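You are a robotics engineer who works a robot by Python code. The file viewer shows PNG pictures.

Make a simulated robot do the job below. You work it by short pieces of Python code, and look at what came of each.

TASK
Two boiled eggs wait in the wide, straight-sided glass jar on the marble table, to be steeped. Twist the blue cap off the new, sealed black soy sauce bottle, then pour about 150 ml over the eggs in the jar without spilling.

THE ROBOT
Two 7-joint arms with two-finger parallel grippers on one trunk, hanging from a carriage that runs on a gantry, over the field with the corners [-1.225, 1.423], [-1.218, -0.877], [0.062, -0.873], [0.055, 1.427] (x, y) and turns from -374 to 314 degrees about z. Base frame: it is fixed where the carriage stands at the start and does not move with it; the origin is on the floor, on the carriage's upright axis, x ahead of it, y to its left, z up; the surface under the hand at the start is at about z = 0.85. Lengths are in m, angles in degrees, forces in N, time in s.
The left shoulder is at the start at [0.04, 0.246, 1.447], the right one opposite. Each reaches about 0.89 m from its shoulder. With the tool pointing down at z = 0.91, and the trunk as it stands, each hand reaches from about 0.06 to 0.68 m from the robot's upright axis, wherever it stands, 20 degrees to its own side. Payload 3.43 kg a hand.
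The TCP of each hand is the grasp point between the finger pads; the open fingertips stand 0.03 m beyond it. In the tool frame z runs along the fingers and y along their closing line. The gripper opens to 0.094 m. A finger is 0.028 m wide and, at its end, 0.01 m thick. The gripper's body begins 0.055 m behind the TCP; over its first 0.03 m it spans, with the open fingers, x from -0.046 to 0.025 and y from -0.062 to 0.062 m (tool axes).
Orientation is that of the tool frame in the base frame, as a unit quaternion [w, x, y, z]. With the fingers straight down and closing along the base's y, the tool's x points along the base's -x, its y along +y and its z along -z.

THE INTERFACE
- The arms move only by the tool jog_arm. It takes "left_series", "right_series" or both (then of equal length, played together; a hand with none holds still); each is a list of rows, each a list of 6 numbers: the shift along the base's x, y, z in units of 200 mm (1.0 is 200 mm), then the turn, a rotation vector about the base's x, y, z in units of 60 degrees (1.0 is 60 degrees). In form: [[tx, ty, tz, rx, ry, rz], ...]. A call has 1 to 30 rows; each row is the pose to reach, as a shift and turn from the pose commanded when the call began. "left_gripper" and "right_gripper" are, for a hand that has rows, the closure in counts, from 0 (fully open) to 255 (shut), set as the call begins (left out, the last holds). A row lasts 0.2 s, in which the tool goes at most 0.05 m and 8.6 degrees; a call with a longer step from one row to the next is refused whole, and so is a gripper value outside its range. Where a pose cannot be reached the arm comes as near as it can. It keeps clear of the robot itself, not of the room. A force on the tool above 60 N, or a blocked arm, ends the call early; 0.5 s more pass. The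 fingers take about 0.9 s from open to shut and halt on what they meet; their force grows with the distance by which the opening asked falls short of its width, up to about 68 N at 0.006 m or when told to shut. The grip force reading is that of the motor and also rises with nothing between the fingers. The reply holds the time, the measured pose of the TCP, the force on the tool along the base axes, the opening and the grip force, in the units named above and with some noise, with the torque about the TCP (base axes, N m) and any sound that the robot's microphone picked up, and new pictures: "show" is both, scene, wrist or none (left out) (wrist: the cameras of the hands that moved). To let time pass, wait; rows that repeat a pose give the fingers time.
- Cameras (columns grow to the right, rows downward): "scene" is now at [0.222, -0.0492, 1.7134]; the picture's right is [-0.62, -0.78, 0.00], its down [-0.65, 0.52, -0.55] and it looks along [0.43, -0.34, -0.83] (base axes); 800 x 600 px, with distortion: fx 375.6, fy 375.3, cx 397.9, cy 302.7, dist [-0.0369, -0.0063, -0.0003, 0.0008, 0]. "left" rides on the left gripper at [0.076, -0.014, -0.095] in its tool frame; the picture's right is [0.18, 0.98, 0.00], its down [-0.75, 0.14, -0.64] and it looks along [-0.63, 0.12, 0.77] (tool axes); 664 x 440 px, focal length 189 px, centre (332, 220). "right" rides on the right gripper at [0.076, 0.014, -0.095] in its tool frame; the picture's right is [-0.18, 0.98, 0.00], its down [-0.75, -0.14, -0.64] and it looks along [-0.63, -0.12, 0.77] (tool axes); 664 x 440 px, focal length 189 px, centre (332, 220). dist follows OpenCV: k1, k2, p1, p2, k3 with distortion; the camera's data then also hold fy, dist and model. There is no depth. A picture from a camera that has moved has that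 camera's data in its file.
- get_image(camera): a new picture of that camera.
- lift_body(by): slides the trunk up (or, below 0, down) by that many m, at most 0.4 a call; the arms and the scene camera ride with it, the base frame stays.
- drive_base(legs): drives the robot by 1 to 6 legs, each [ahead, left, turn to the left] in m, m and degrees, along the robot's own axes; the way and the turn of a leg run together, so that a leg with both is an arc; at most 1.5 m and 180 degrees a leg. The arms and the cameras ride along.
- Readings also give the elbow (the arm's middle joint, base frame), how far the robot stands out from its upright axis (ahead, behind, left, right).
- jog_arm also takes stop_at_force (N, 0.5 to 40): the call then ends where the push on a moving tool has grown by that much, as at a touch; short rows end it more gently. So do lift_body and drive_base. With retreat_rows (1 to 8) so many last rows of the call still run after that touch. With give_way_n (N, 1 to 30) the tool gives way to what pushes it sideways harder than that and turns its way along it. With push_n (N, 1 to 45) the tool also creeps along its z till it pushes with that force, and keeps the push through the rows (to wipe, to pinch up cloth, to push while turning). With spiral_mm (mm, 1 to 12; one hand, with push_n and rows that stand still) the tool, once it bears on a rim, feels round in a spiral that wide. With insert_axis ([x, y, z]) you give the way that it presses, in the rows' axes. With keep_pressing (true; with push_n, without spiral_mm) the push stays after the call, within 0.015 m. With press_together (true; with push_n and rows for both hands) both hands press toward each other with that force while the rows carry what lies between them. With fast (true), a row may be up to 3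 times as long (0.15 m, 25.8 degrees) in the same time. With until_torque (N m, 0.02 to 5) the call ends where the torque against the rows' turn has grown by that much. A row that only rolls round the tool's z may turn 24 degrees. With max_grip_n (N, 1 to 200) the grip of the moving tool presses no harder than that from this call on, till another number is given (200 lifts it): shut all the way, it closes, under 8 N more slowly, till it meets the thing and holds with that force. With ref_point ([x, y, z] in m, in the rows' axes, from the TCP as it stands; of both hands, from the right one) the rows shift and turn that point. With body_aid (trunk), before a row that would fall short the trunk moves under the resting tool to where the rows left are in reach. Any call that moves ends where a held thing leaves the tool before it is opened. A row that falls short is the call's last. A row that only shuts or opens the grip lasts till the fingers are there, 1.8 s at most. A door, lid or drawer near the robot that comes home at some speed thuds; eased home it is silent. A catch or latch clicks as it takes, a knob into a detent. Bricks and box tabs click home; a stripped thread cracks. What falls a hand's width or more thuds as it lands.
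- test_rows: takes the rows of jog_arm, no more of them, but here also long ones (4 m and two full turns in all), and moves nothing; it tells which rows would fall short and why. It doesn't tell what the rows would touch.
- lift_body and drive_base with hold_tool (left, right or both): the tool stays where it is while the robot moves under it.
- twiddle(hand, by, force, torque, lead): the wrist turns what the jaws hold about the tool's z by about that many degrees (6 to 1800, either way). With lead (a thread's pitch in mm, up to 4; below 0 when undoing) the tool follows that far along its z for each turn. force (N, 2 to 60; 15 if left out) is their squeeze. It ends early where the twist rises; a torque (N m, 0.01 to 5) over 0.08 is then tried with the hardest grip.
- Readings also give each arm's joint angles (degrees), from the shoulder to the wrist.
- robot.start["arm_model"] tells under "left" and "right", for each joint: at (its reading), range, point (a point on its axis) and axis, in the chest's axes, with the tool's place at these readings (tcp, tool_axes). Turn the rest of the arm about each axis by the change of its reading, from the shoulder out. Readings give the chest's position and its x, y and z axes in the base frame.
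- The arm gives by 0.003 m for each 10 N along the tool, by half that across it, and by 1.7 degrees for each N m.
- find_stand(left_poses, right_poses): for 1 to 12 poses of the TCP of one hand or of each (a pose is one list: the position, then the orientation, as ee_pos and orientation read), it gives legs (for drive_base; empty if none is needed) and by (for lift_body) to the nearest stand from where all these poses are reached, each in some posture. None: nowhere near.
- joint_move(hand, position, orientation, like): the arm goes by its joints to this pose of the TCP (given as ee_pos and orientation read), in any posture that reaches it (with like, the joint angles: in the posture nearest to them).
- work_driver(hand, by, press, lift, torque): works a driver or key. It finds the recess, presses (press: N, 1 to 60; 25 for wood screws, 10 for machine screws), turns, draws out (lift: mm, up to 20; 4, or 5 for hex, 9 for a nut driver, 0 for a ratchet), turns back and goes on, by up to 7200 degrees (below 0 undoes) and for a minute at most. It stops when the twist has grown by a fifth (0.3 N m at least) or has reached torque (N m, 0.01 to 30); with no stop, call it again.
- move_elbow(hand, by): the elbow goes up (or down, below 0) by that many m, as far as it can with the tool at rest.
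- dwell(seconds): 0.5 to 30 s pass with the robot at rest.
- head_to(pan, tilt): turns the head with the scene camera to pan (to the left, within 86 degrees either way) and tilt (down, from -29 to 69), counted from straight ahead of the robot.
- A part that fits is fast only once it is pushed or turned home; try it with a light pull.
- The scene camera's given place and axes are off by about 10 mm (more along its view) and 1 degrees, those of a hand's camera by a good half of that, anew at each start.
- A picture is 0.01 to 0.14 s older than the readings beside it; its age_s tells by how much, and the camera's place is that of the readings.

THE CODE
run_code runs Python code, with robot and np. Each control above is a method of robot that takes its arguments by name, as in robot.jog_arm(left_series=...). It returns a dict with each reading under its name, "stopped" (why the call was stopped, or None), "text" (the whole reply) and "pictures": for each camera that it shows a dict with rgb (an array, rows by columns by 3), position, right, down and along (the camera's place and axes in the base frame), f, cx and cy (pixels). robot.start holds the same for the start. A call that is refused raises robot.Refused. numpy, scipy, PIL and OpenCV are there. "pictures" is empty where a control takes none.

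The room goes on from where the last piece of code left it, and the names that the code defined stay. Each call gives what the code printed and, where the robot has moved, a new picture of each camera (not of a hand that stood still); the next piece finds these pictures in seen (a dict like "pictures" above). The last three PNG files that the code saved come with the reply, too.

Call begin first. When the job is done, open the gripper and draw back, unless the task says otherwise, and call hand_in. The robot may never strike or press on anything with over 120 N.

Request:
begin()

```text
The code runs in /workdir/runs/start0.
clock: 0.0
left_ee_pos: [0.3195, -0.0208, 1.3142]
left_orientation: [0.0, 0.0, 1.0, 0.0]
left_force: [-0.3, 0.3, 0.6]
left_moment: [0.0, -0.02, 0.0]
left_opening: 0.0941
left_finger_force: 0.1
left_joint angles: [133.2, 7.7, -105.0, 119.9, -59.7, 32.6, -154.7]
left_elbow: [0.2916, 0.2625, 1.6768]
right_ee_pos: [0.3364, -0.5111, 1.2545]
right_orientation: [0.0, 0.0, 1.0, 0.0]
right_force: [0.6, -0.6, -0.2]
right_moment: [0.02, 0.01, 0.03]
right_opening: 0.0941
right_finger_force: 0.2
right_joint angles: [3.4, 119.5, -14.1, 117.9, -66.9, 21.3, 117.7]
right_elbow: [0.0594, -0.5473, 1.6082]
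trunk travel left (down, up): [-0.6, 0.181]
robot x, y, heading: [0.001, -0.0007, -0.0]
stands out: [0.389, 0.094, 0.337, 0.624]
chest position: [0.0004, -0.0009, 1.4458]
chest axes: [[1.0, 0.0, 0.0], [0.0, 1.0, 0.0], [0.0, 0.0, 1.0]]
head pan, tilt: [-38.4, 56.3]
at 0 s; pictures: scene, right, left
```

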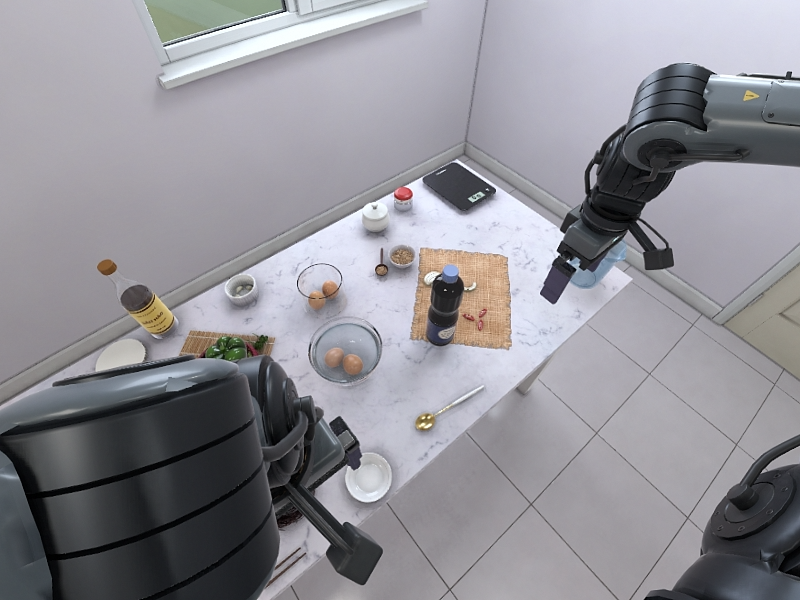

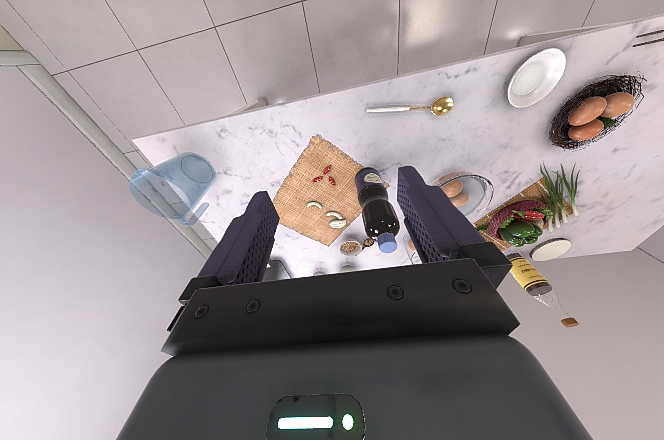

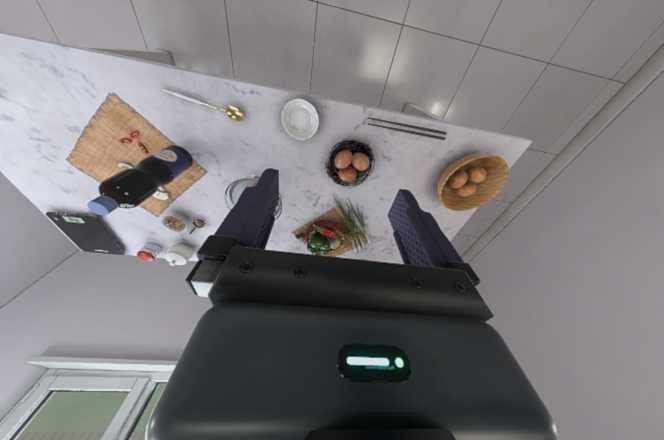

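```python
import cv2, json
from PIL import Image
s=robot.start
print(s.keys())
for k,p in s['pictures'].items():
    print(k,{a:b for a,b in p.items() if a!='rgb'})
print(s['arm_model'])
im=s['pictures']['scene']['rgb']
Image.fromarray(im[220:420,280:540]).resize((1300,1000),Image.LANCZOS).save('a.png')
im=s['pictures']['right']['rgb']
Image.fromarray(im[120:280,280:520]).resize((1200,800),Image.LANCZOS).save('b.png')
im=s['pictures']['left']['rgb']
Image.fromarray(im[100:260,60:300]).resize((1200,800),Image.LANCZOS).save('c.png')
```

```text
dict_keys(['stopped', 'text', 'clock', 'left_ee_pos', 'left_orientation', 'left_force', 'left_moment', 'left_opening', 'left_finger_force', 'left_joint angles', 'left_elbow', 'right_ee_pos', 'right_orientation', 'right_force', 'right_moment', 'right_opening', 'right_finger_force', 'right_joint angles', 'right_elbow', 'trunk travel left (down, up)', 'robot x, y, heading', 'stands out', 'chest position', 'chest axes', 'head pan, tilt', 'pictures', 'arm_model'])
scene {'position': array([ 0.222 , -0.0492,  1.7134]), 'right': array([-0.6215, -0.7835,  0.    ]), 'down': array([-0.6521,  0.5173, -0.5543]), 'along': array([ 0.4342, -0.3444, -0.8323]), 'f': 375.6, 'cx': 397.9, 'cy': 302.7, 'fy': 375.3, 'dist': array([-0.0369, -0.0063, -0.0003,  0.0008,  0.    ]), 'model': 'radial', 'age_s': 0.028}
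right {'position': array([ 0.2604, -0.495 ,  1.3489]), 'right': array([0.1851, 0.9827, 0.0019]), 'down': array([ 0.7525, -0.1431,  0.6428]), 'along': array([ 0.632 , -0.1175, -0.7661]), 'f': 188.7, 'cx': 332.0, 'cy': 220.0, 'age_s': 0.053}
left {'position': array([ 0.2447, -0.0357,  1.4085]), 'right': array([-0.1821,  0.9833,  0.0011]), 'down': array([0.7542, 0.1389, 0.6417]), 'along': array([ 0.6309,  0.1177, -0.7668]), 'f': 188.7, 'cx': 332.0, 'cy': 220.0, 'age_s': 0.039}
{'left': {'at': [133.21, 7.73, -105.03, 119.88, -59.74, 32.6, -154.7], 'range': [[-66.0, 170.0], [-23.0, 147.0], [-147.0, 147.0], [2.0, 144.0], [-84.0, 84.0], [-115.0, 115.0], [-172.0, 172.0]], 'point': [[0.04, 0.1732, 0.0], [0.04, 0.2462, 0.0], [0.1134, 0.2599, 0.069], [0.2932, 0.2618, 0.2267], [0.282, -0.0033, 0.1234], [0.3201, -0.0212, 0.0575], [0.3201, -0.0212, 0.0025]], 'axis': [[0.0, -1.0, 0.0], [-0.6847, 0.0, 0.7289], [-0.7222, -0.1345, -0.6785], [0.6358, 0.257, -0.7278], [-0.7619, 0.3601, -0.5384], [0.4272, 0.9042, 0.0002], [0.0003, -0.0004, 1.0]], 'slides': [False, False, False, False, False, False, False], 'tcp': [0.32, -0.0212, -0.1325], 'tool_axes': [[-1.0, -0.0002, 0.0003], [-0.0002, 1.0, 0.0004], [-0.0003, 0.0004, -1.0]]}, 'right': {'at': [3.41, 119.49, -14.08, 117.87, -66.9, 21.26, 117.66], 'range': [[-66.0, 170.0], [-23.0, 147.0], [-147.0, 147.0], [2.0, 144.0], [-84.0, 84.0], [-115.0, 115.0], [-172.0, 172.0]], 'point': [[0.04, -0.1732, 0.0], [0.04, -0.2462, 0.0], [0.037, -0.3347, 0.05], [0.0607, -0.5448, 0.1617], [0.3236, -0.4854, 0.0696], [0.3367, -0.5105, -0.0033], [0.3367, -0.5105, -0.0583]], 'axis': [[0.0, -1.0, 0.0], [-0.9982, 0.0, -0.0595], [-0.0293, -0.8705, 0.4914], [0.1926, 0.4775, 0.8573], [0.4326, -0.8255, 0.3625], [0.8857, 0.4642, 0.0], [-0.0001, 0.0001, -1.0]], 'slides': [False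, False, False, False, False, False, False], 'tcp': [0.3367, -0.5105, -0.1933], 'tool_axes': [[-1.0, 0.0, 0.0001], [0.0, 1.0, 0.0001], [-0.0001, 0.0001, -1.0]]}}
at 0 s; pictures: a.png, b.png, c.png
```

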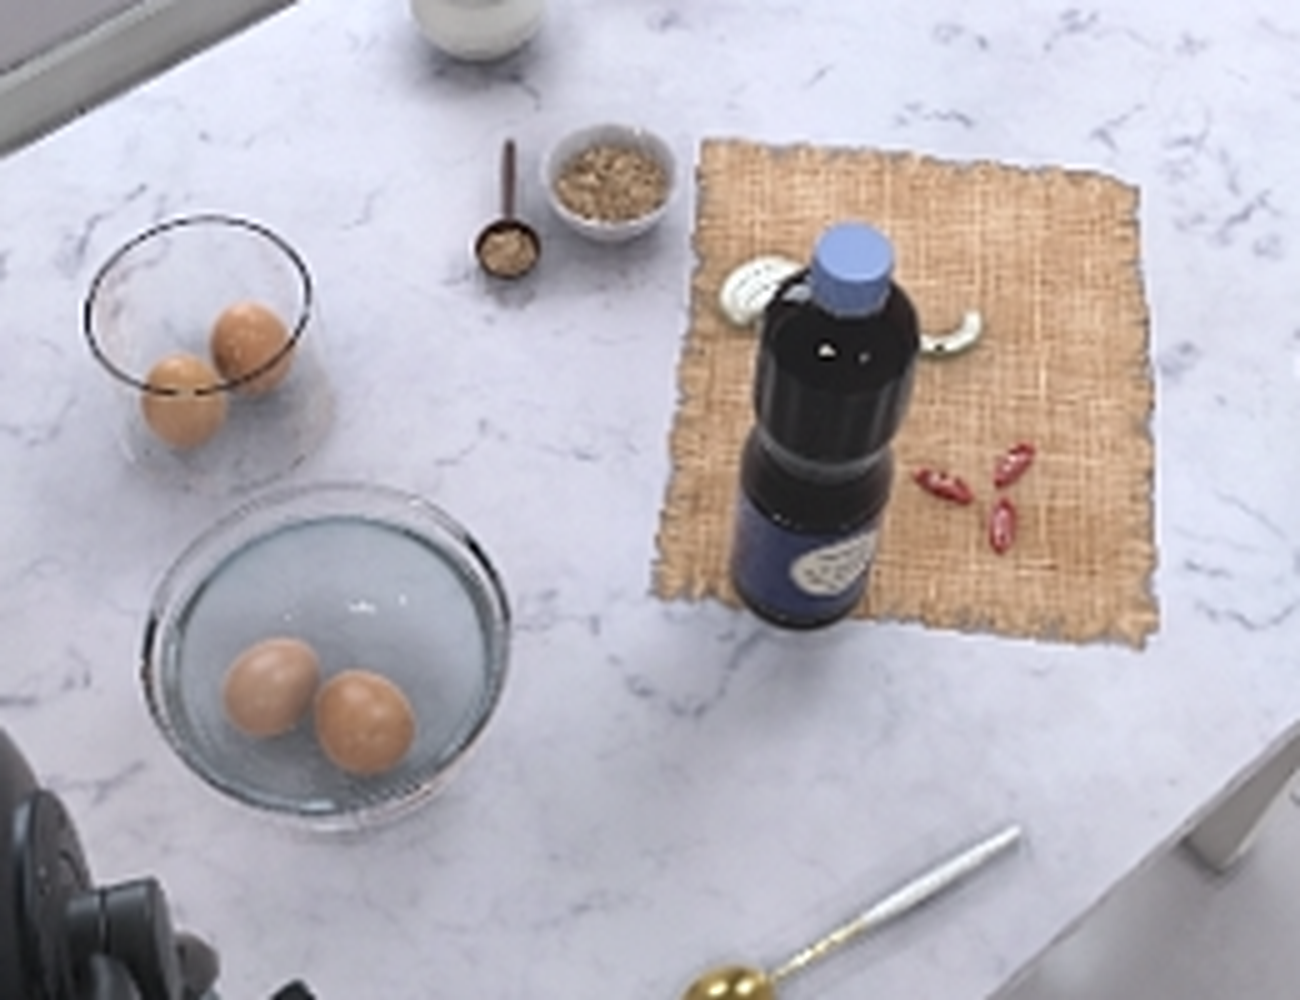

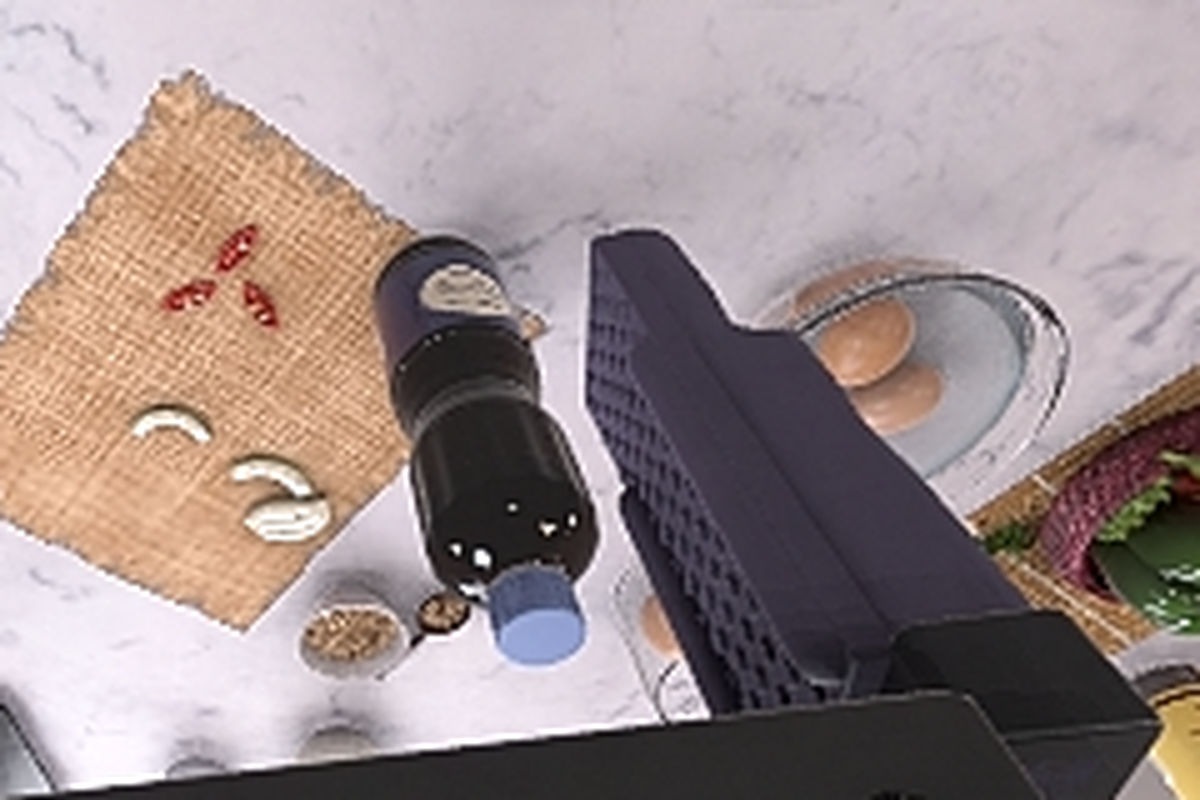

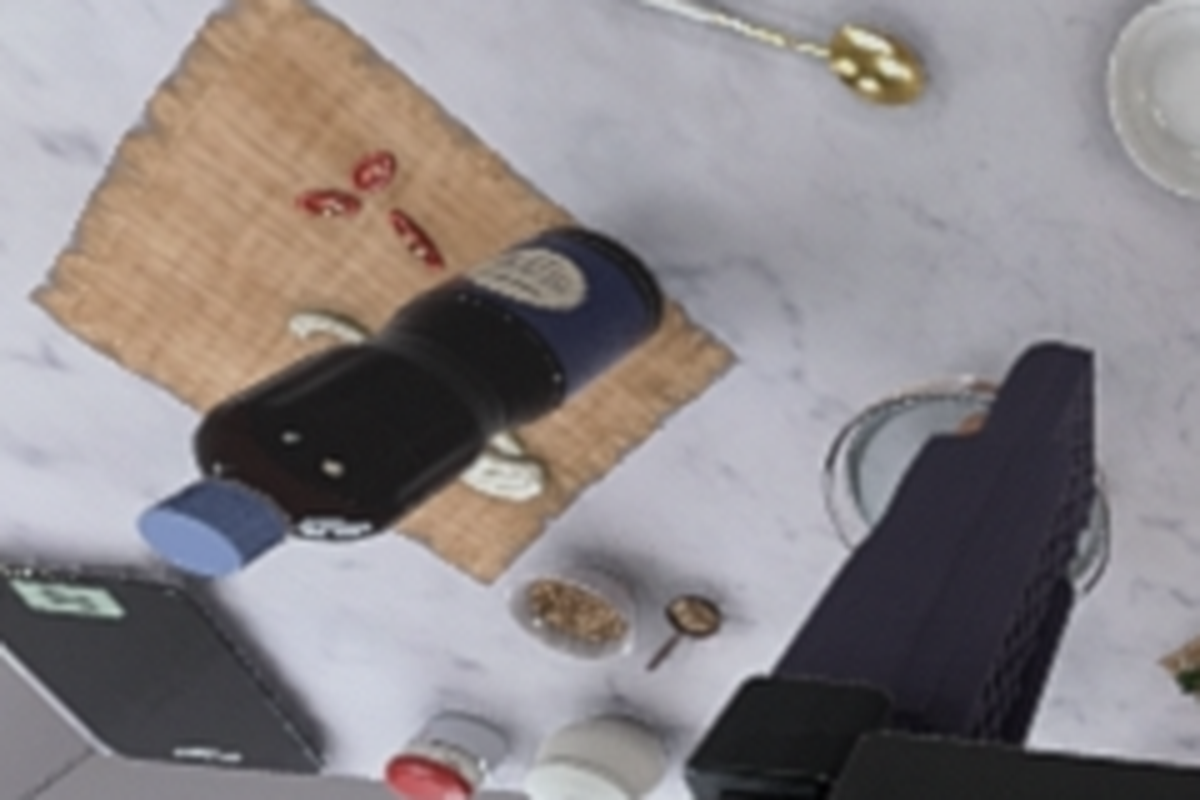

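```python
from scipy.spatial.transform import Rotation as R
def ray(p,u,v):
    if 'dist' in p:
        K=np.array([[p['f'],0,p['cx']],[0,p['fy'],p['cy']],[0,0,1]])
        x,y=cv2.undistortPoints(np.array([[[u,v]]],float),K,np.array(p['dist']))[0,0]
    else:
        x=(u-p['cx'])/p['f'];y=(v-p['cy'])/p['f']
    d=x*np.array(p['right'])+y*np.array(p['down'])+np.array(p['along'])
    return np.array(p['position']),d/np.linalg.norm(d)
def onz(p,u,v,z):
    o,d=ray(p,u,v);return o+d*(z-o[2])/d[2]
def tri(obs):
    A=np.zeros((3,3));b=np.zeros(3);rs=[]
    for p,u,v in obs:
        o,d=ray(p,u,v);M=np.eye(3)-np.outer(d,d);A+=M;b+=M@o;rs.append((o,M))
    X=np.linalg.solve(A,b)
    return X,[round(float(np.linalg.norm(M@(X-o))),4) for o,M in rs]
def proj(p,X):
    X=np.atleast_2d(X)-np.array(p['position'])
    x=X@p['right']/(X@p['along']);y=X@p['down']/(X@p['along'])
    if 'dist' in p:
        k1,k2,p1,p2,k3=p['dist'];r2=x*x+y*y;k=1+k1*r2+k2*r2**2+k3*r2**3
        x,y=x*k+2*p1*x*y+p2*(r2+2*x*x),y*k+p1*(r2+2*y*y)+2*p2*x*y
    return np.stack([p['cx']+p['f']*x,p['cy']+p.get('fy',p['f'])*y],1)
np.set_printoptions(precision=4,suppress=True)
S,Rr,L=[s['pictures'][k] for k in('scene','right','left')]
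a=lambda u,v:(S,280+u/5-.5,220+v/5-.5)
b=lambda u,v:(Rr,280+u/5-.5,120+v/5-.5)
c=lambda u,v:(L,60+u/5-.5,100+v/5-.5)
print('cap top',tri([a(853,252),b(540,635),c(190,541)]))
print('chili1',tri([a(1002,525),b(237,248),c(374,172)]))
print('chili2',tri([a(1014,465),b(190,296),c(328,204)]))
print('chili3',tri([a(943,486),b(260,304),c(416,237)]))
print('mat corner',tri([a(702,143),b(245,630),c(490,582)]))
print('mat corner2',tri([a(655,595),b(548,325),c(737,357)]))
print('spoon',tri([a(508,250),b(443,613),c(693,615)]))
print('cap top rl',tri([b(540,635),c(190,541)]))
print('chili1 rl',tri([b(237,248),c(374,172)]))
for n,uv in dict(jarbot=(322,300),bowl=(346,358),edge1=(632,280),edge2=(390,500),far=(455,160),far2=(180,310),spoon=(427,421),dish=(368,478),jug=(590,275)).items():
    print(n,onz(S,*uv,0.85))
```

```text
cap top (array([ 0.5374, -0.4391,  1.1109]), [0.0061, 0.0031, 0.0035])
chili1 (array([ 0.4905, -0.5479,  0.843 ]), [0.0099, 0.0042, 0.0089])
chili2 (array([ 0.5135, -0.5804,  0.8445]), [0.0107, 0.0046, 0.009])
chili3 (array([ 0.5277, -0.5416,  0.8418]), [0.01, 0.0042, 0.0081])
mat corner (array([ 0.8038, -0.6041,  0.8406]), [0.013, 0.0068, 0.0075])
mat corner2 (array([ 0.5732, -0.3737,  0.843 ]), [0.0092, 0.0032, 0.008])
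spoon (array([ 0.8015, -0.4515,  0.8521]), [0.0116, 0.0052, 0.007])
cap top rl (array([ 0.539 , -0.4419,  1.1124]), [0.0008, 0.0008])
chili1 rl (array([ 0.4928, -0.5517,  0.8456]), [0.0048, 0.0048])
jarbot [ 0.8107 -0.2467  0.85  ]
bowl [ 0.6225 -0.1999  0.85  ]
edge1 [ 0.3098 -0.9918  0.85  ]
edge2 [ 0.2992 -0.0894  0.85  ]
far [ 1.0413 -0.9706  0.85  ]
far2 [1.0281 0.0812 0.85  ]
spoon [ 0.3758 -0.2561  0.85  ]
dish [ 0.3616 -0.0787  0.85  ]
jug [ 0.3987 -0.9086  0.85  ]
at 0 s; pictures: none, as the robot has not moved
```

```python
views=[('S0',S),('R0',Rr),('L0',L)]
def show(r,keys=None):
    for k,v in r.items():
        if k in('pictures','text','arm_model'):continue
        if keys is None or any(x in k for x in keys): print(k,v)
r=robot.drive_base(legs=[[0.04,-0.30,0]])
print(r['text'])
r=robot.head_to(pan=0,tilt=52)
print(r['text'])
```

```text
clock: 2.3
left_ee_pos: [0.3583, -0.3261, 1.3142]
left_orientation: [0.0, 0.002, 1.0, 0.0]
left_force: [1.9, -0.9, -0.4]
left_moment: [0.0, 0.01, -0.01]
left_opening: 0.0941
left_finger_force: 0.1
left_joint angles: [133.2, 7.7, -105.0, 119.9, -59.7, 32.6, -154.7]
left_elbow: [0.3315, -0.0422, 1.6735]
right_ee_pos: [0.3719, -0.8162, 1.2531]
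right_orientation: [-0.001, 0.002, 1.0, 0.0]
right_force: [-0.4, -0.5, 0.0]
right_moment: [-0.04, -0.02, -0.02]
right_opening: 0.0941
right_finger_force: 0.1
right_joint angles: [3.4, 119.5, -14.1, 117.9, -66.9, 21.3, 117.7]
right_elbow: [0.0945, -0.8489, 1.6082]
trunk travel left (down, up): [-0.6, 0.181]
robot x, y, heading: [0.04, -0.3024, -0.3]
stands out: [0.389, 0.094, 0.337, 0.624]
chest position: [0.0382, -0.3042, 1.4472]
chest axes: [[1.0, -0.0056, 0.0001], [0.0056, 1.0, -0.0001], [-0.0001, 0.0001, 1.0]]
head pan, tilt: [-38.4, 56.3]
clock: 3.7
left_ee_pos: [0.3582, -0.3266, 1.3141]
left_orientation: [0.0, 0.002, 1.0, 0.0]
left_force: [-0.9, 0.0, -0.3]
left_moment: [0.0, 0.01, 0.03]
left_opening: 0.0941
left_finger_force: 0.1
left_joint angles: [133.2, 7.7, -105.0, 119.9, -59.7, 32.6, -154.7]
left_elbow: [0.3306, -0.0446, 1.6733]
right_ee_pos: [0.3722, -0.8166, 1.253]
right_orientation: [-0.001, 0.002, 1.0, 0.0]
right_force: [-0.6, -0.6, 0.1]
right_moment: [-0.02, -0.01, 0.01]
right_opening: 0.0941
right_finger_force: 0.1
right_joint angles: [3.4, 119.5, -14.1, 117.9, -66.9, 21.3, 117.7]
right_elbow: [0.0945, -0.8489, 1.6082]
trunk travel left (down, up): [-0.6, 0.181]
robot x, y, heading: [0.0395, -0.3046, -0.3]
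stands out: [0.389, 0.094, 0.337, 0.624]
chest position: [0.039, -0.3036, 1.4468]
chest axes: [[1.0, -0.0056, 0.0], [0.0056, 1.0, 0.0], [0.0, 0.0, 1.0]]
head pan, tilt: [-0.1, 52.0]
at 4 s; pictures: scene, right, left
```

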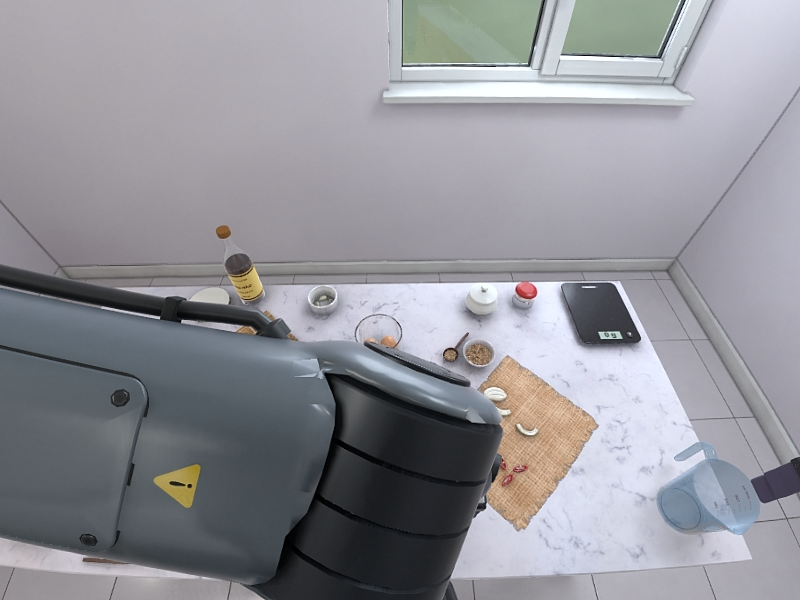

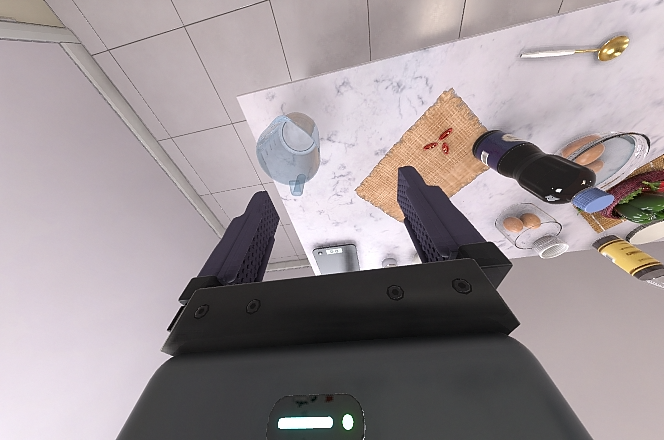

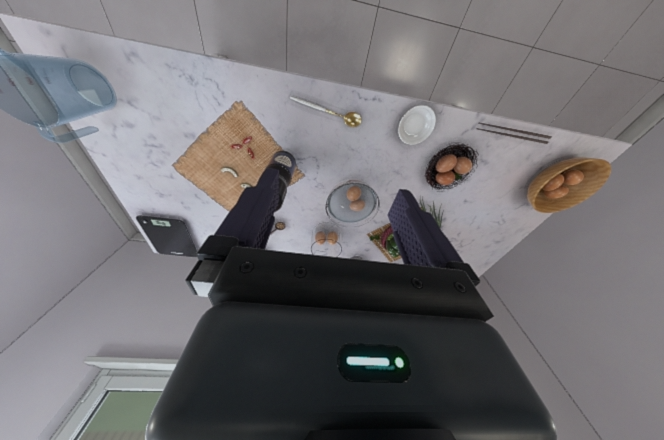

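```python
from scipy.optimize import least_squares
views+= [('S1',seen['scene']),('R1',seen['right']),('L1',seen['left'])]
AM=s['arm_model']
def fk(h,q,full=False):
    m=AM[h];Rm=np.eye(3);t=np.zeros(3);pts=[]
    for i in range(7):
        ax=np.array(m['axis'][i]);ax=ax/np.linalg.norm(ax);p=np.array(m['point'][i])
        pts.append(Rm@p+t)
        Ri=R.from_rotvec(ax*np.radians(q[i]-m['at'][i])).as_matrix()
        t=t+Rm@(p-Ri@p);Rm=Rm@Ri
    P=Rm@np.array(m['tcp'])+t;O=Rm@np.array(m['tool_axes']).T
    return (P,O,np.array(pts)) if full else (P,O)
def q2R(q): return R.from_quat([q[1],q[2],q[3],q[0]])
def R2q(r):
    if not isinstance(r,R): r=R.from_matrix(r)
    x=r.as_quat();return [float(x[3]),float(x[0]),float(x[1]),float(x[2])]
def chest(x,y,z,hd): return np.array([x,y,z]),R.from_euler('z',hd,degrees=True).as_matrix()
def ik(h,P,O,ch,q0,w=0.0005):
    c,Rc=ch;Pl=Rc.T@(np.array(P)-c);Ol=Rc.T@O
    rg=np.array(AM[h]['range']);q0=np.clip(np.array(q0,float),rg[:,0]+1.1,rg[:,1]-1.1)
    def f(q):
        p,o=fk(h,q)
        return np.r_[(p-Pl),0.2*R.from_matrix(o@Ol.T).as_rotvec(),w*np.radians(q-q0)]
    x=least_squares(f,q0,bounds=(rg[:,0]+1,rg[:,1]-1),max_nfev=60,x_scale=50)
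    return x.x,np.linalg.norm(x.fun[:6])
def margin(h,q):
    rg=np.array(AM[h]['range']);return np.minimum(q-rg[:,0],rg[:,1]-q).min()
def frame(z,x):
    z=np.array(z,float);z/=np.linalg.norm(z);x=np.array(x,float);x=x-z*(x@z);x/=np.linalg.norm(x)
    return np.stack([x,np.cross(z,x),z],1)
print(fk('right',r['right_joint angles'],True))
print(fk('right',[0,0,0,0,0,0,0],True))
print(fk('left',[0,0,0,0,0,0,0],True))
im=seen['right']['rgb']
Image.fromarray(im[100:280,440:664]).resize((1344,1080),Image.LANCZOS).save('b.png')
im=seen['left']['rgb']
Image.fromarray(im[140:280,240:400]).resize((1120,980),Image.LANCZOS).save('c.png')
```

```text
(array([ 0.3364, -0.5103, -0.1935]), array([[-1.    ,  0.0004, -0.0012],
       [ 0.0004,  1.    ,  0.0007],
       [ 0.0012,  0.0007, -1.    ]]), array([[ 0.04  , -0.1732,  0.    ],
       [ 0.04  , -0.2462,  0.    ],
       [ 0.037 , -0.3347,  0.05  ],
       [ 0.0607, -0.5448,  0.1617],
       [ 0.3235, -0.4853,  0.0694],
       [ 0.3366, -0.5104, -0.0035],
       [ 0.3365, -0.5104, -0.0585]]))
(array([ 0.04  , -0.2462, -0.8901]), array([[-1.    ,  0.    ,  0.    ],
       [ 0.    ,  1.    ,  0.0001],
       [-0.    ,  0.0001, -1.    ]]), array([[ 0.04  , -0.1732,  0.    ],
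       [ 0.04  , -0.2462,  0.    ],
       [ 0.04  , -0.2462, -0.1017],
       [ 0.0712, -0.2462, -0.3388],
       [ 0.0399, -0.2463, -0.6219],
       [ 0.04  , -0.2462, -0.7001],
       [ 0.04  , -0.2462, -0.7551]]))
(array([ 0.04 ,  0.246, -0.89 ]), array([[-1.    , -0.    ,  0.    ],
       [-0.    ,  1.    , -0.0002],
       [-0.    , -0.0002, -1.    ]]), array([[ 0.04  ,  0.1732,  0.    ],
       [ 0.04  ,  0.2462,  0.    ],
       [ 0.04  ,  0.2462, -0.1017],
       [ 0.0714,  0.2462, -0.3388],
       [ 0.0401,  0.2462, -0.6218],
       [ 0.0401,  0.2461, -0.7   ],
       [ 0.0401,  0.2461, -0.755 ]]))
at 4 s; pictures: b.png, c.png
```

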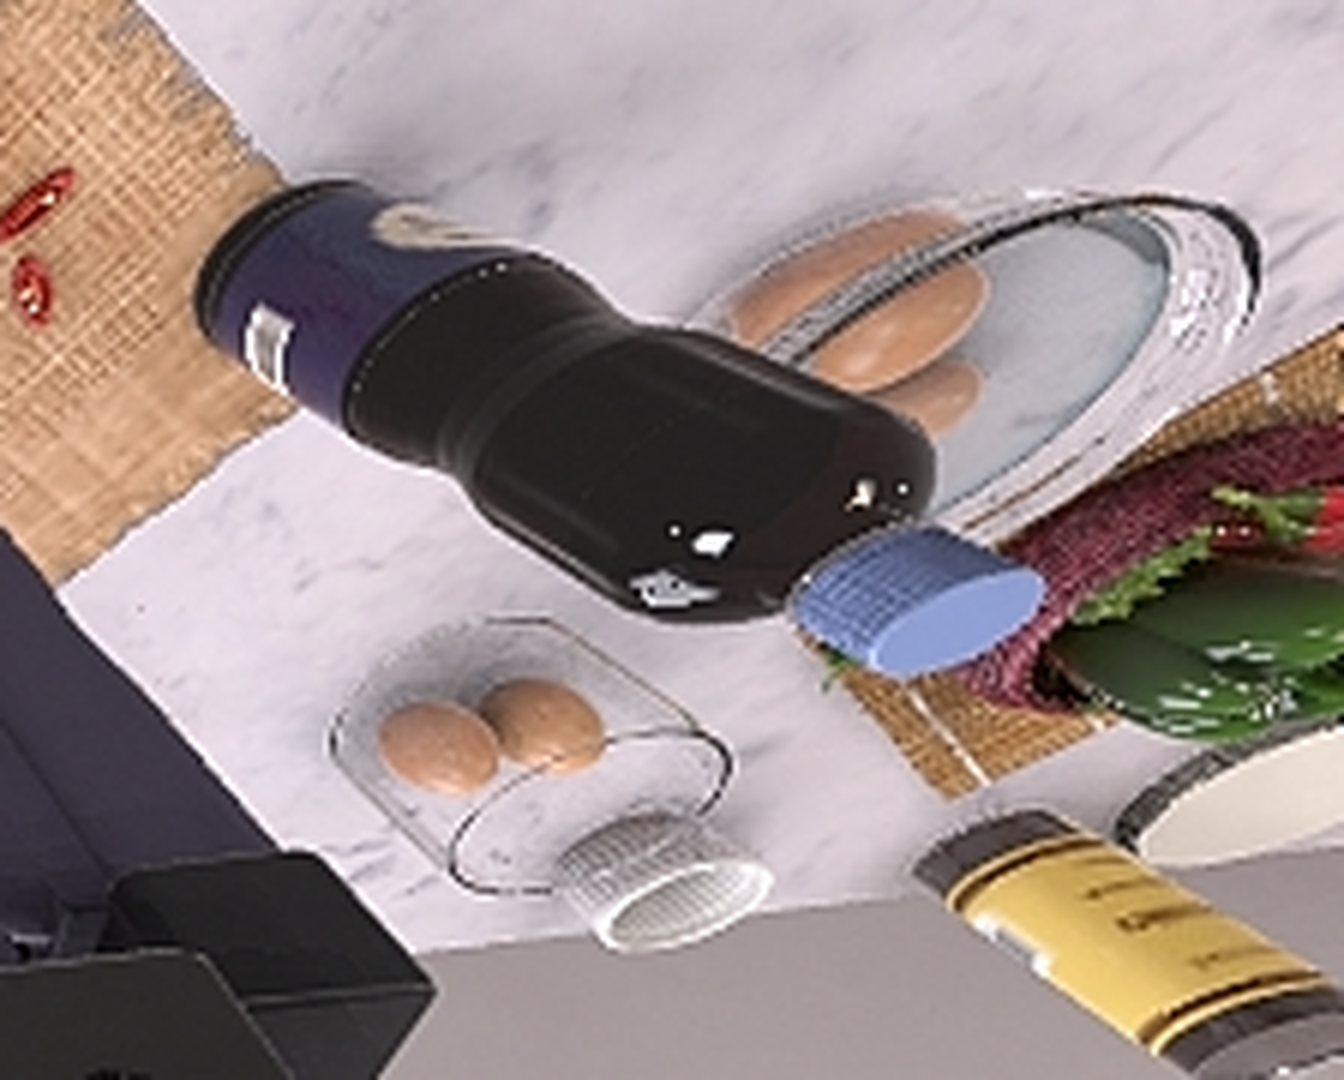

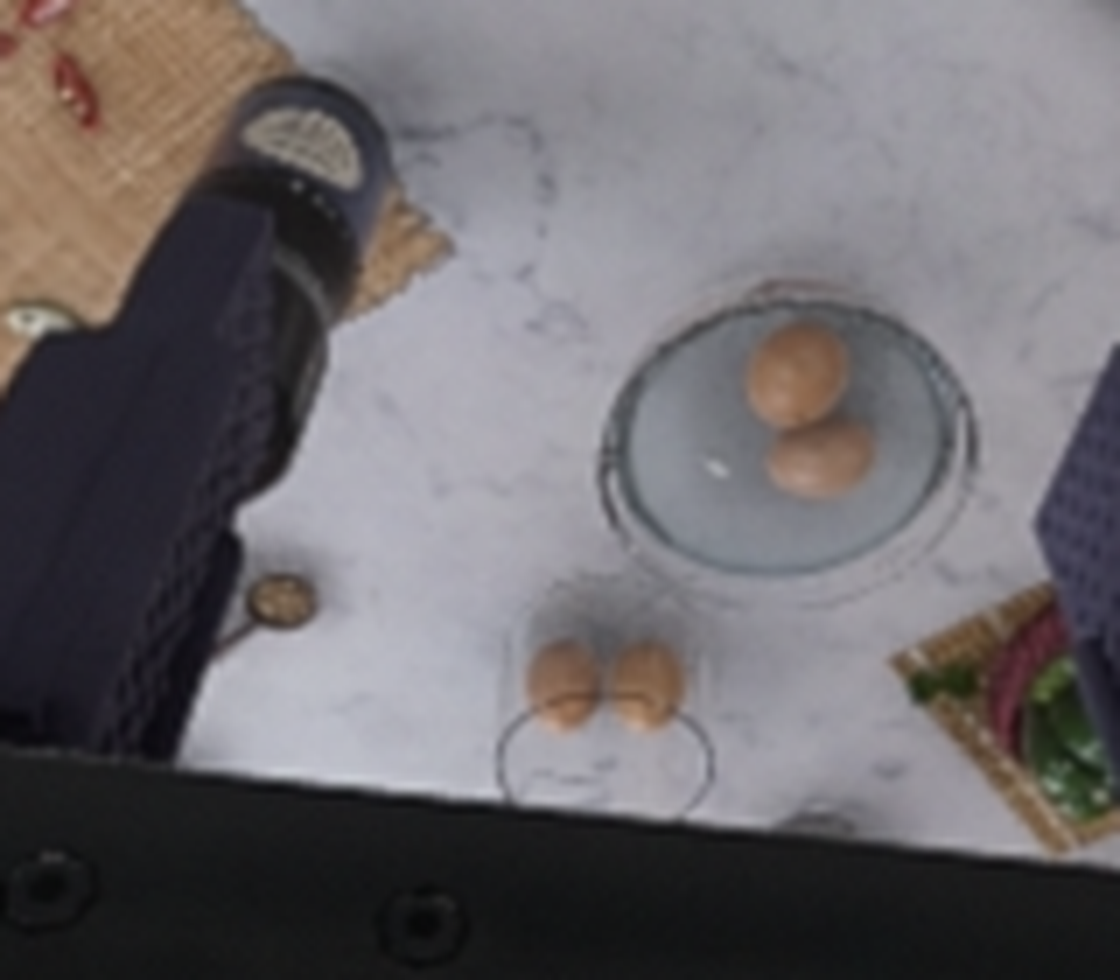

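```python
rng=np.random.default_rng(0)
def sols(h,P,O,ch,n=12):
    rg=np.array(AM[h]['range']);out=[]
    for i in range(n):
        q,e=ik(h,P,O,ch,rng.uniform(rg[:,0],rg[:,1]),w=0.0001)
        if e<1e-3: out.append(q)
    return out
def side(yaw,up=1,roll=0,pitch=0):
    z=np.array([np.cos(np.radians(yaw))*np.cos(np.radians(pitch)),np.sin(np.radians(yaw))*np.cos(np.radians(pitch)),-np.sin(np.radians(pitch))])
    O=frame(z,[0,0,up])
    a_=np.array([np.cos(np.radians(yaw)),np.sin(np.radians(yaw)),0])
    return R.from_rotvec(-a_*np.radians(roll)).as_matrix()@O
ch=chest(0.04,-0.30,1.30,0)
for up in(1,-1):
  for yaw in (0,30):
    print('up',up,'yaw',yaw)
    for q in sols('right',[0.538,-0.44,0.95],side(yaw,up),ch,8):
        print(np.round(q),round(margin('right',q)),(ch[0]+fk('right',q,True)[2][3]).round(2))
```

```text
up 1 yaw 0
[  -4.   22.  -47.  107.   49.   -8. -171.] 1 [ 0.08 -0.65  0.98]
[-21.  -8. -13. 110.   9.   1. 168.] 4 [-0.01 -0.49  0.98]
[  -4.   22.  -47.  107.   49.   -8. -171.] 1 [ 0.08 -0.65  0.98]
[  -4.   22.  -47.  107.   49.   -8. -171.] 1 [ 0.08 -0.65  0.98]
[  -4.   22.  -47.  107.   49.   -8. -171.] 1 [ 0.08 -0.65  0.98]
[  83.   15. -140.  107.  -51. -110.   10.] 5 [ 0.41 -0.61  1.24]
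up 1 yaw 30
[  23.   51.  -77.  107.   40.   -3. -137.] 35 [ 0.18 -0.79  1.09]
[  24.   51.  -78.  107.   41.   -3. -137.] 35 [ 0.18 -0.79  1.09]
[  42.   51. -102.  106.   53.   -8. -131.] 31 [ 0.23 -0.79  1.12]
up -1 yaw 0
[-18.   1. -21. 109.  20.  -0.  -6.] 24 [ 0.   -0.54  0.97]
[ 31.  33. -95. 102.  83. -28.  24.] 1 [ 0.23 -0.71  1.04]
[-22. -22.  -1. 110.  -7.   1. -21.] 1 [-0.01 -0.42  1.  ]
up -1 yaw 30
[  40.   51. -100.  106.   52.   -8.   49.] 32 [ 0.23 -0.79  1.12]
[-14.  19. -12. 109. -13.   2.  15.] 35 [ 0.03 -0.65  0.98]
[-15.   7.  -1. 108. -27.   0.   7.] 30 [ 0.02 -0.59  0.97]
[-12.  24. -18. 109.  -6.   3.  18.] 35 [ 0.04 -0.68  0.99]
at 4 s; pictures: none, as the robot has not moved
```

```python
for ch_ in [(0.05,-0.55,1.30,0),(0.05,-0.5,1.30,-20),(0.05,-0.45,1.35,-20)]:
  ch=chest(*ch_);print('CHEST',ch_)
  for yaw in (0,-20,-35):
    print(' yaw',yaw)
    ss=sols('left',[0.538,-0.44,0.95],side(yaw,1),ch,8)
    ss.sort(key=lambda q:-margin('left',q))
    for q in ss[:2]:
        print('  ',np.round(q),round(margin('left',q)),(ch[0]+ch[1]@fk('left',q,True)[2][3]).round(2))
  print(' pour')
  for yaw in (0,-15):
    ss=sols('left',[0.81,-0.40,1.0],side(yaw,1,80),ch,8)
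    ss.sort(key=lambda q:-margin('left',q))
    for q in ss[:2]:
        print('  ',yaw,np.round(q),round(margin('left',q)),(ch[0]+ch[1]@fk('left',q,True)[2][3]).round(2))
  print(' cap')
  ss=sols('right',[0.538,-0.44,1.11],frame([0,0,-1],[-1,0,0]),ch,8)
  ss.sort(key=lambda q:-margin('right',q))
  for q in ss[:2]:
        print('  ',np.round(q),round(margin('right',q)),(ch[0]+ch[1]@fk('right',q,True)[2][3]).round(2))
```

```text
CHEST (0.05, -0.55, 1.3, 0)
 yaw 0
   [  80.   14. -136.  106.  -51. -112.    5.] 3 [ 0.41 -0.24  1.22]
   [-18.  -1. -25. 109.  23.   1. 171.] 1 [ 0.01 -0.32  0.97]
 yaw -20
   [   2.   36.  -53.  110.   35.   -6. -157.] 15 [ 0.12 -0.13  1.01]
   [   2.   35.  -52.  110.   35.   -6. -157.] 15 [ 0.12 -0.13  1.01]
 yaw -35
   [  48.   49. -110.  106.   54.   -8. -129.] 30 [ 0.26 -0.07  1.13]
   [  14.   47.  -63.  108.   28.    1. -143.] 29 [ 0.16 -0.07  1.06]
 pour
   0 [ 43.  18. -64.  63.  37. -20. -55.] 41 [ 0.32 -0.22  1.07]
   -15 [ 51.  28. -79.  65.  30. -12. -37.] 51 [ 0.34 -0.17  1.11]
   -15 [ 37.  21. -48.  67.  16.  -5. -60.] 44 [ 0.3  -0.2   1.05]
 cap
   [ 129.  -18. -133.   78.  -38.   47. -166.] 5 [ 0.35 -0.67  1.48]
   [ 128.  -18. -132.   77.  -41.   46. -168.] 4 [ 0.35 -0.67  1.48]
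CHEST (0.05, -0.5, 1.3, -20)
 yaw 0
   [-31. -22.  -4. 116.  11.   9. 160.] 1 [ 0.   -0.36  1.01]
 yaw -20
   [  10.   48.  -78.  115.   75.  -15. -156.] 9 [ 0.3  -0.08  1.05]
   [  22.   48.  -93.  114.   83.  -19. -154.] 1 [ 0.34 -0.1   1.07]
 yaw -35
   [  24.   58.  -93.  115.   67.   -9. -141.] 17 [ 0.34 -0.05  1.11]
   [ -23.   39.  -26.  118.   25.    2. -157.] 15 [ 0.16 -0.06  1.04]
 pour
   0 [ 34.  39. -63.  81.  53. -33. -57.] 31 [ 0.39 -0.16  1.07]
   0 [ 34.  39. -64.  81.  53. -34. -56.] 31 [ 0.4  -0.16  1.08]
   -15 [ 19.  38. -35.  86.  27. -14. -60.] 57 [ 0.34 -0.14  1.04]
   -15 [ 35.  49. -67.  85.  40. -22. -43.] 44 [ 0.4  -0.11  1.11]
 cap
CHEST (0.05, -0.45, 1.35, -20)
 yaw 0
   [-22.  -9. -20. 102.  36.  15. 171.] 1 [ 0.06 -0.26  1.03]
   [  -4.   14.  -53.   96.   74.   -3. -171.] 1 [ 0.19 -0.18  1.02]
 yaw -20
   [  10.   36.  -76.  101.   72.  -12. -155.] 12 [ 0.28 -0.09  1.06]
   [  18.   37.  -88.  100.   79.  -16. -152.] 5 [ 0.32 -0.1   1.08]
 yaw -35
   [   6.   45.  -69.  105.   54.   -2. -147.] 25 [ 0.28 -0.04  1.09]
   [  15.   46.  -82.  104.   61.   -6. -144.] 23 [ 0.32 -0.05  1.1 ]
 pour
   0 [ 22.  16. -33.  71.  43. -11. -77.] 39 [ 0.33 -0.21  1.05]
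   0 [  54.   32. -102.   66.   60.  -49.  -34.] 24 [ 0.45 -0.17  1.17]
   -15 [ 22.  28. -39.  75.  31.  -9. -63.] 51 [ 0.35 -0.14  1.07]
   -15 [ 28.  34. -54.  74.  38. -14. -54.] 46 [ 0.38 -0.13  1.1 ]
 cap
at 4 s; pictures: none, as the robot has not moved
```

```python
import time
def ikm(h,P,O,ch,q0):
    # IK that prefers mid-range joints
    c,Rc=ch;Pl=Rc.T@(np.array(P)-c);Ol=Rc.T@O
    rg=np.array(AM[h]['range']);mid=rg.mean(1);hw=(rg[:,1]-rg[:,0])/2
    def f(q):
        p,o=fk(h,q);m=np.minimum(q-rg[:,0],rg[:,1]-q)
        return np.r_[(p-Pl),0.2*R.from_matrix(o@Ol.T).as_rotvec(),0.002*np.exp(-m/15)]
    x=least_squares(f,np.clip(q0,rg[:,0]+1.1,rg[:,1]-1.1),bounds=(rg[:,0]+1,rg[:,1]-1),max_nfev=40,x_scale=50)
    return x.x,np.linalg.norm(x.fun[:6])
def down(yaw): return R.from_euler('z',yaw,degrees=True).as_matrix()@frame([0,0,-1],[-1,0,0])
t=time.time()
for ch_ in [(0.05,y,z,hd) for y in(-0.35,-0.45,-0.55) for z in (1.35,1.42) for hd in (0,15)]:
  ch=chest(*ch_)
  q,e=ikm('left',[0.538,-0.44,0.97],side(-35,1),ch,np.array([30,47,-80,108,38,1,-140.]))
  q2,e2=ikm('right',[0.538,-0.44,1.10],down(0),ch,np.array([60,70,-60,80,-30,60,100.]))
  print(ch_,np.round(q),round(e,3),round(margin('left',q)),'|',np.round(q2),round(e2,3),round(margin('right',q2)))
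print(time.time()-t)
```

```text
(0.05, -0.35, 1.35, 0) [  36.   19.  -97.   88.   50.  -14. -142.] 0.0 30 | [ 109.   20. -113.   98.  -72.   15.  167.] 0.0 5
(0.05, -0.35, 1.35, 15) [  38.    6. -100.   78.   40.   -9. -137.] 0.0 29 | [ 101.   44. -102.  111.  -83.    7.  171.] 0.005 1
(0.05, -0.35, 1.42, 0) [  28.   13.  -92.   73.   49.   -3. -139.] 0.0 33 | [  99.   20. -112.   94.  -70.    7.  164.] 0.0 8
(0.05, -0.35, 1.42, 15) [  30.    1.  -95.   62.   39.    3. -137.] 0.0 24 | [  95.   43. -106.  109.  -77.   -1.  171.] 0.0 1
(0.05, -0.45, 1.35, 0) [  33.   34.  -94.   97.   47.   -8. -139.] 0.0 33 | [ 104.    5. -107.   85.  -76.   15.  170.] 0.0 2
(0.05, -0.45, 1.35, 15) [  39.   21.  -97.   88.   37.   -5. -135.] 0.0 37 | [ 99.  28. -99.  98. -83.   9. 171.] 0.02 1
(0.05, -0.45, 1.42, 0) [  27.   28.  -89.   83.   47.    2. -137.] 0.0 35 | [  95.    5. -107.   82.  -74.    7.  167.] 0.0 5
(0.05, -0.45, 1.42, 15) [  33.   15.  -95.   73.   38.    6. -134.] 0.0 38 | [ 87.  28. -95.  96. -83.  -2. 171.] 0.01 1
(0.05, -0.55, 1.35, 0) [  28.   47.  -86.  102.   42.    1. -135.] 0.0 37 | [ 103.  -12. -107.   66.  -77.   19.  169.] 0.0 3
(0.05, -0.55, 1.35, 15) [  40.   34.  -95.   92.   34.    3. -131.] 0.0 41 | [  98.    9. -100.   80.  -83.   12.  171.] 0.02 1
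(0.05, -0.55, 1.42, 0) [  22.   40.  -82.   87.   43.   10. -134.] 0.0 38 | [  93.  -13. -107.   62.  -76.   11.  166.] 0.0 6
(0.05, -0.55, 1.42, 15) [  34.   27.  -93.   77.   36.   12. -130.] 0.0 42 | [ 87.  10. -96.  78. -83.  -0. 171.] 0.011 1
2.153348684310913
at 4 s; pictures: none, as the robot has not moved
```

```python
last=r
def upd(r):
    global last
    last=r;return r
def pose(h): return np.array(last[h+'_ee_pos']),q2R(last[h+'_orientation']).as_matrix()
def curch():
    return np.array(last['chest position']),np.array(last['chest axes']).T
def mkrows(P0,O0,P,O,v=0.03,w=6):
    dp=np.array(P)-P0;rv=R.from_matrix(O@O0.T).as_rotvec()
    n=int(max(1,np.ceil(np.linalg.norm(dp)/v),np.ceil(np.degrees(np.linalg.norm(rv))/w)))
    return [list(np.r_[dp*(i/n)/0.2,np.degrees(rv)*(i/n)/60]) for i in range(1,n+1)]
def brief(r,h):
    print('t',r['clock'],'stopped',r['stopped'],h,np.array(r[h+'_ee_pos']),np.array(r[h+'_orientation']),'F',r[h+'_force'],'M',r[h+'_moment'],'open',r[h+'_opening'],r[h+'_finger_force'],'q',r[h+'_joint angles'])
def goto(h,P,O=None,v=0.03,w=6,quiet=False,**kw):
    P0,O0=pose(h)
    if O is None:O=O0
    rows=mkrows(P0,O0,P,O,v,w)
    while len(rows)>30:
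        r=upd(robot.jog_arm(**{h+'_series':rows[:25]},**kw))
        if r['stopped']: print(r['text']);return r
        P0,O0=pose(h);rows=mkrows(P0,O0,P,O,v,w)
    r=upd(robot.jog_arm(**{h+'_series':rows},**kw))
    if not quiet: brief(r,h)
    if r['stopped'] or np.linalg.norm(np.array(r[h+'_ee_pos'])-P)>0.006: print(r['text'])
    return r
def test(h,P,O=None):
    P0,O0=pose(h)
    if O is None:O=O0
    print(robot.test_rows(**{h+'_series':mkrows(P0,O0,P,O,0.05,8)})['text'])
P=[0.42,-0.17,1.24];O=side(-35,1)
q,e=ikm('left',P,O,curch(),np.array([30,47,-80,108,38,1,-140.]));print(q,e)
test('left',P,O)
```

```text
[  64.2626   65.9441 -130.0047  143.       62.113   -13.8465 -146.7572] 0.0006614438110230617
left hand would fall short: row 13 (row 13: joint 4 at its end (1 is at the shoulder); short by 0.004 m and 4.0 degrees; another posture of the arm reaches the last pose; with body_aid the robot looks for a place from which the rows are in reach)
at 4 s; pictures: scene
```

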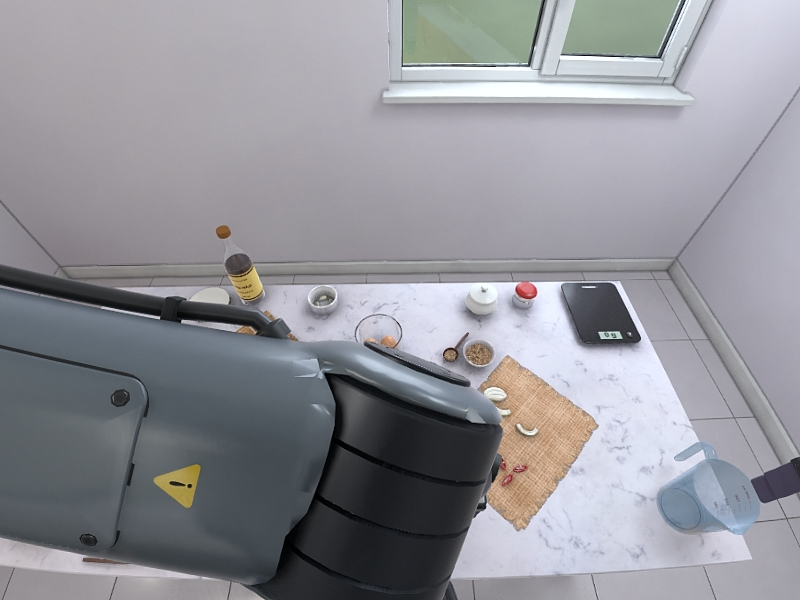

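```python
P=[0.47,-0.17,1.20];O=side(-35,1)
q,e=ikm('left',P,O,curch(),np.array([30,47,-80,108,38,1,-140.]));print(q,e)
P0,O0=pose('left')
t=robot.test_rows(left_series=mkrows(P0,O0,P,O,0.05,8));print(t['text'])
if 'fall short' not in t['text'] or 'no row' in t['text'].lower():
    r=goto('left',P,O);print(r['left_elbow'])
```

```text
[  42.2214   65.2327  -99.3514  131.3117   47.4399  -11.6835 -139.3667] 1.277511994042786e-05
every row is in reach
t 9.4 stopped None left [ 0.4706 -0.1683  1.2004] [ 0.21   0.674 -0.214  0.675] F [0.4, 0.6, 0.1] M [-0.01, -0.01, 0.02] open 0.0941 0.0 q [57.3, 63.1, -117.5, 130.8, 55.1, -13.1, -137.8]
[0.224, 0.2298, 1.3384]
at 9 s; pictures: scene, left
```

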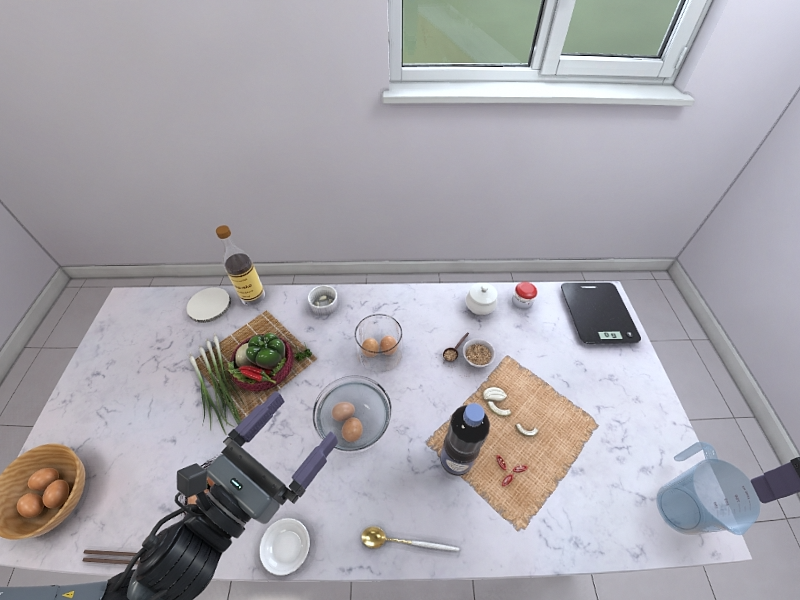

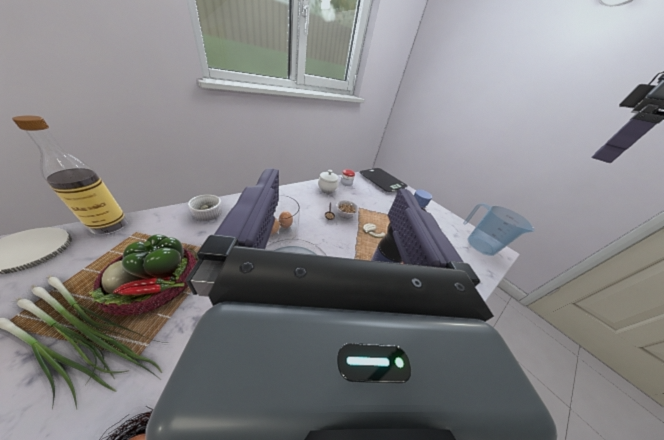

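```python
views+= [('S2',seen['scene']),('L2',seen['left'])]
def crop(p,u0,v0,u1,v1,k,fn,pts=None,grid=False):
    im=np.array(Image.fromarray(p['rgb'][v0:v1,u0:u1]).resize(((u1-u0)*k,(v1-v0)*k),Image.BICUBIC))
    if pts is not None:
        for X,col in pts:
            for u,v in proj(p,X):
                cv2.circle(im,(int(round((u-u0+.5)*k-.5)),int(round((v-v0+.5)*k-.5))),1,col,-1)
    Image.fromarray(im).save(fn)
    return lambda u,v:(p,u0+(u+.5)/k-.5,v0+(v+.5)/k-.5)
def aim(P,T,camdir): return frame(np.array(T)-P,camdir)
P=np.array([0.50,-0.62,1.17]);O=aim(P,[0.545,-0.40,1.02],[0,0,1])
test('right',P,O)
O=aim(P,[0.545,-0.40,1.02],[0,0,-1])
test('right',P,O)
P=np.array([0.68,-0.40,1.20]);O=aim(P,[0.81,-0.25,0.88],[0,0,-1])
test('right',P,O)
```

```text
right hand would fall short: row 9, 10, 11, 12, 13, 14 (row 9: joint 1, 7 at its end (1 is at the shoulder); short by 0.008 m and 4.0 degrees; another posture of the arm reaches the last pose; with body_aid the robot looks for a place from which the rows are in reach)
every row is in reach
right hand would fall short: row 10, 11 (row 10: joint 1, 2 at its end (1 is at the shoulder); short by 0.013 m and 1.0 degrees; another posture of the arm reaches the last pose; with body_aid the robot looks for a place from which the rows are in reach)
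at 9 s; pictures: scene
```

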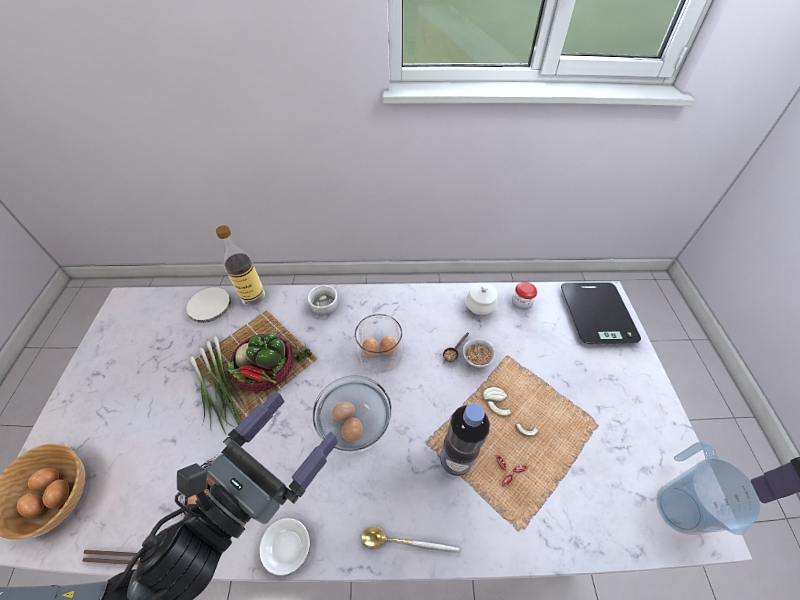

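```python
P=np.array([0.50,-0.60,1.15]);O=aim(P,[0.55,-0.42,0.96],[0,0,-1])
r=goto('right',P,O,show='wrist');print(r['right_elbow'])
```

```text
t 12.8 stopped None right [ 0.5    -0.5999  1.152 ] [ 0.302 -0.558  0.738  0.229] F [0.2, 0.3, -0.2] M [0.01, 0.0, -0.03] open 0.0941 0.0 q [-52.5, 115.7, 19.8, 109.3, -13.0, 28.5, 63.4]
[0.2182, -0.8508, 1.5185]
at 13 s; pictures: scene, right
```

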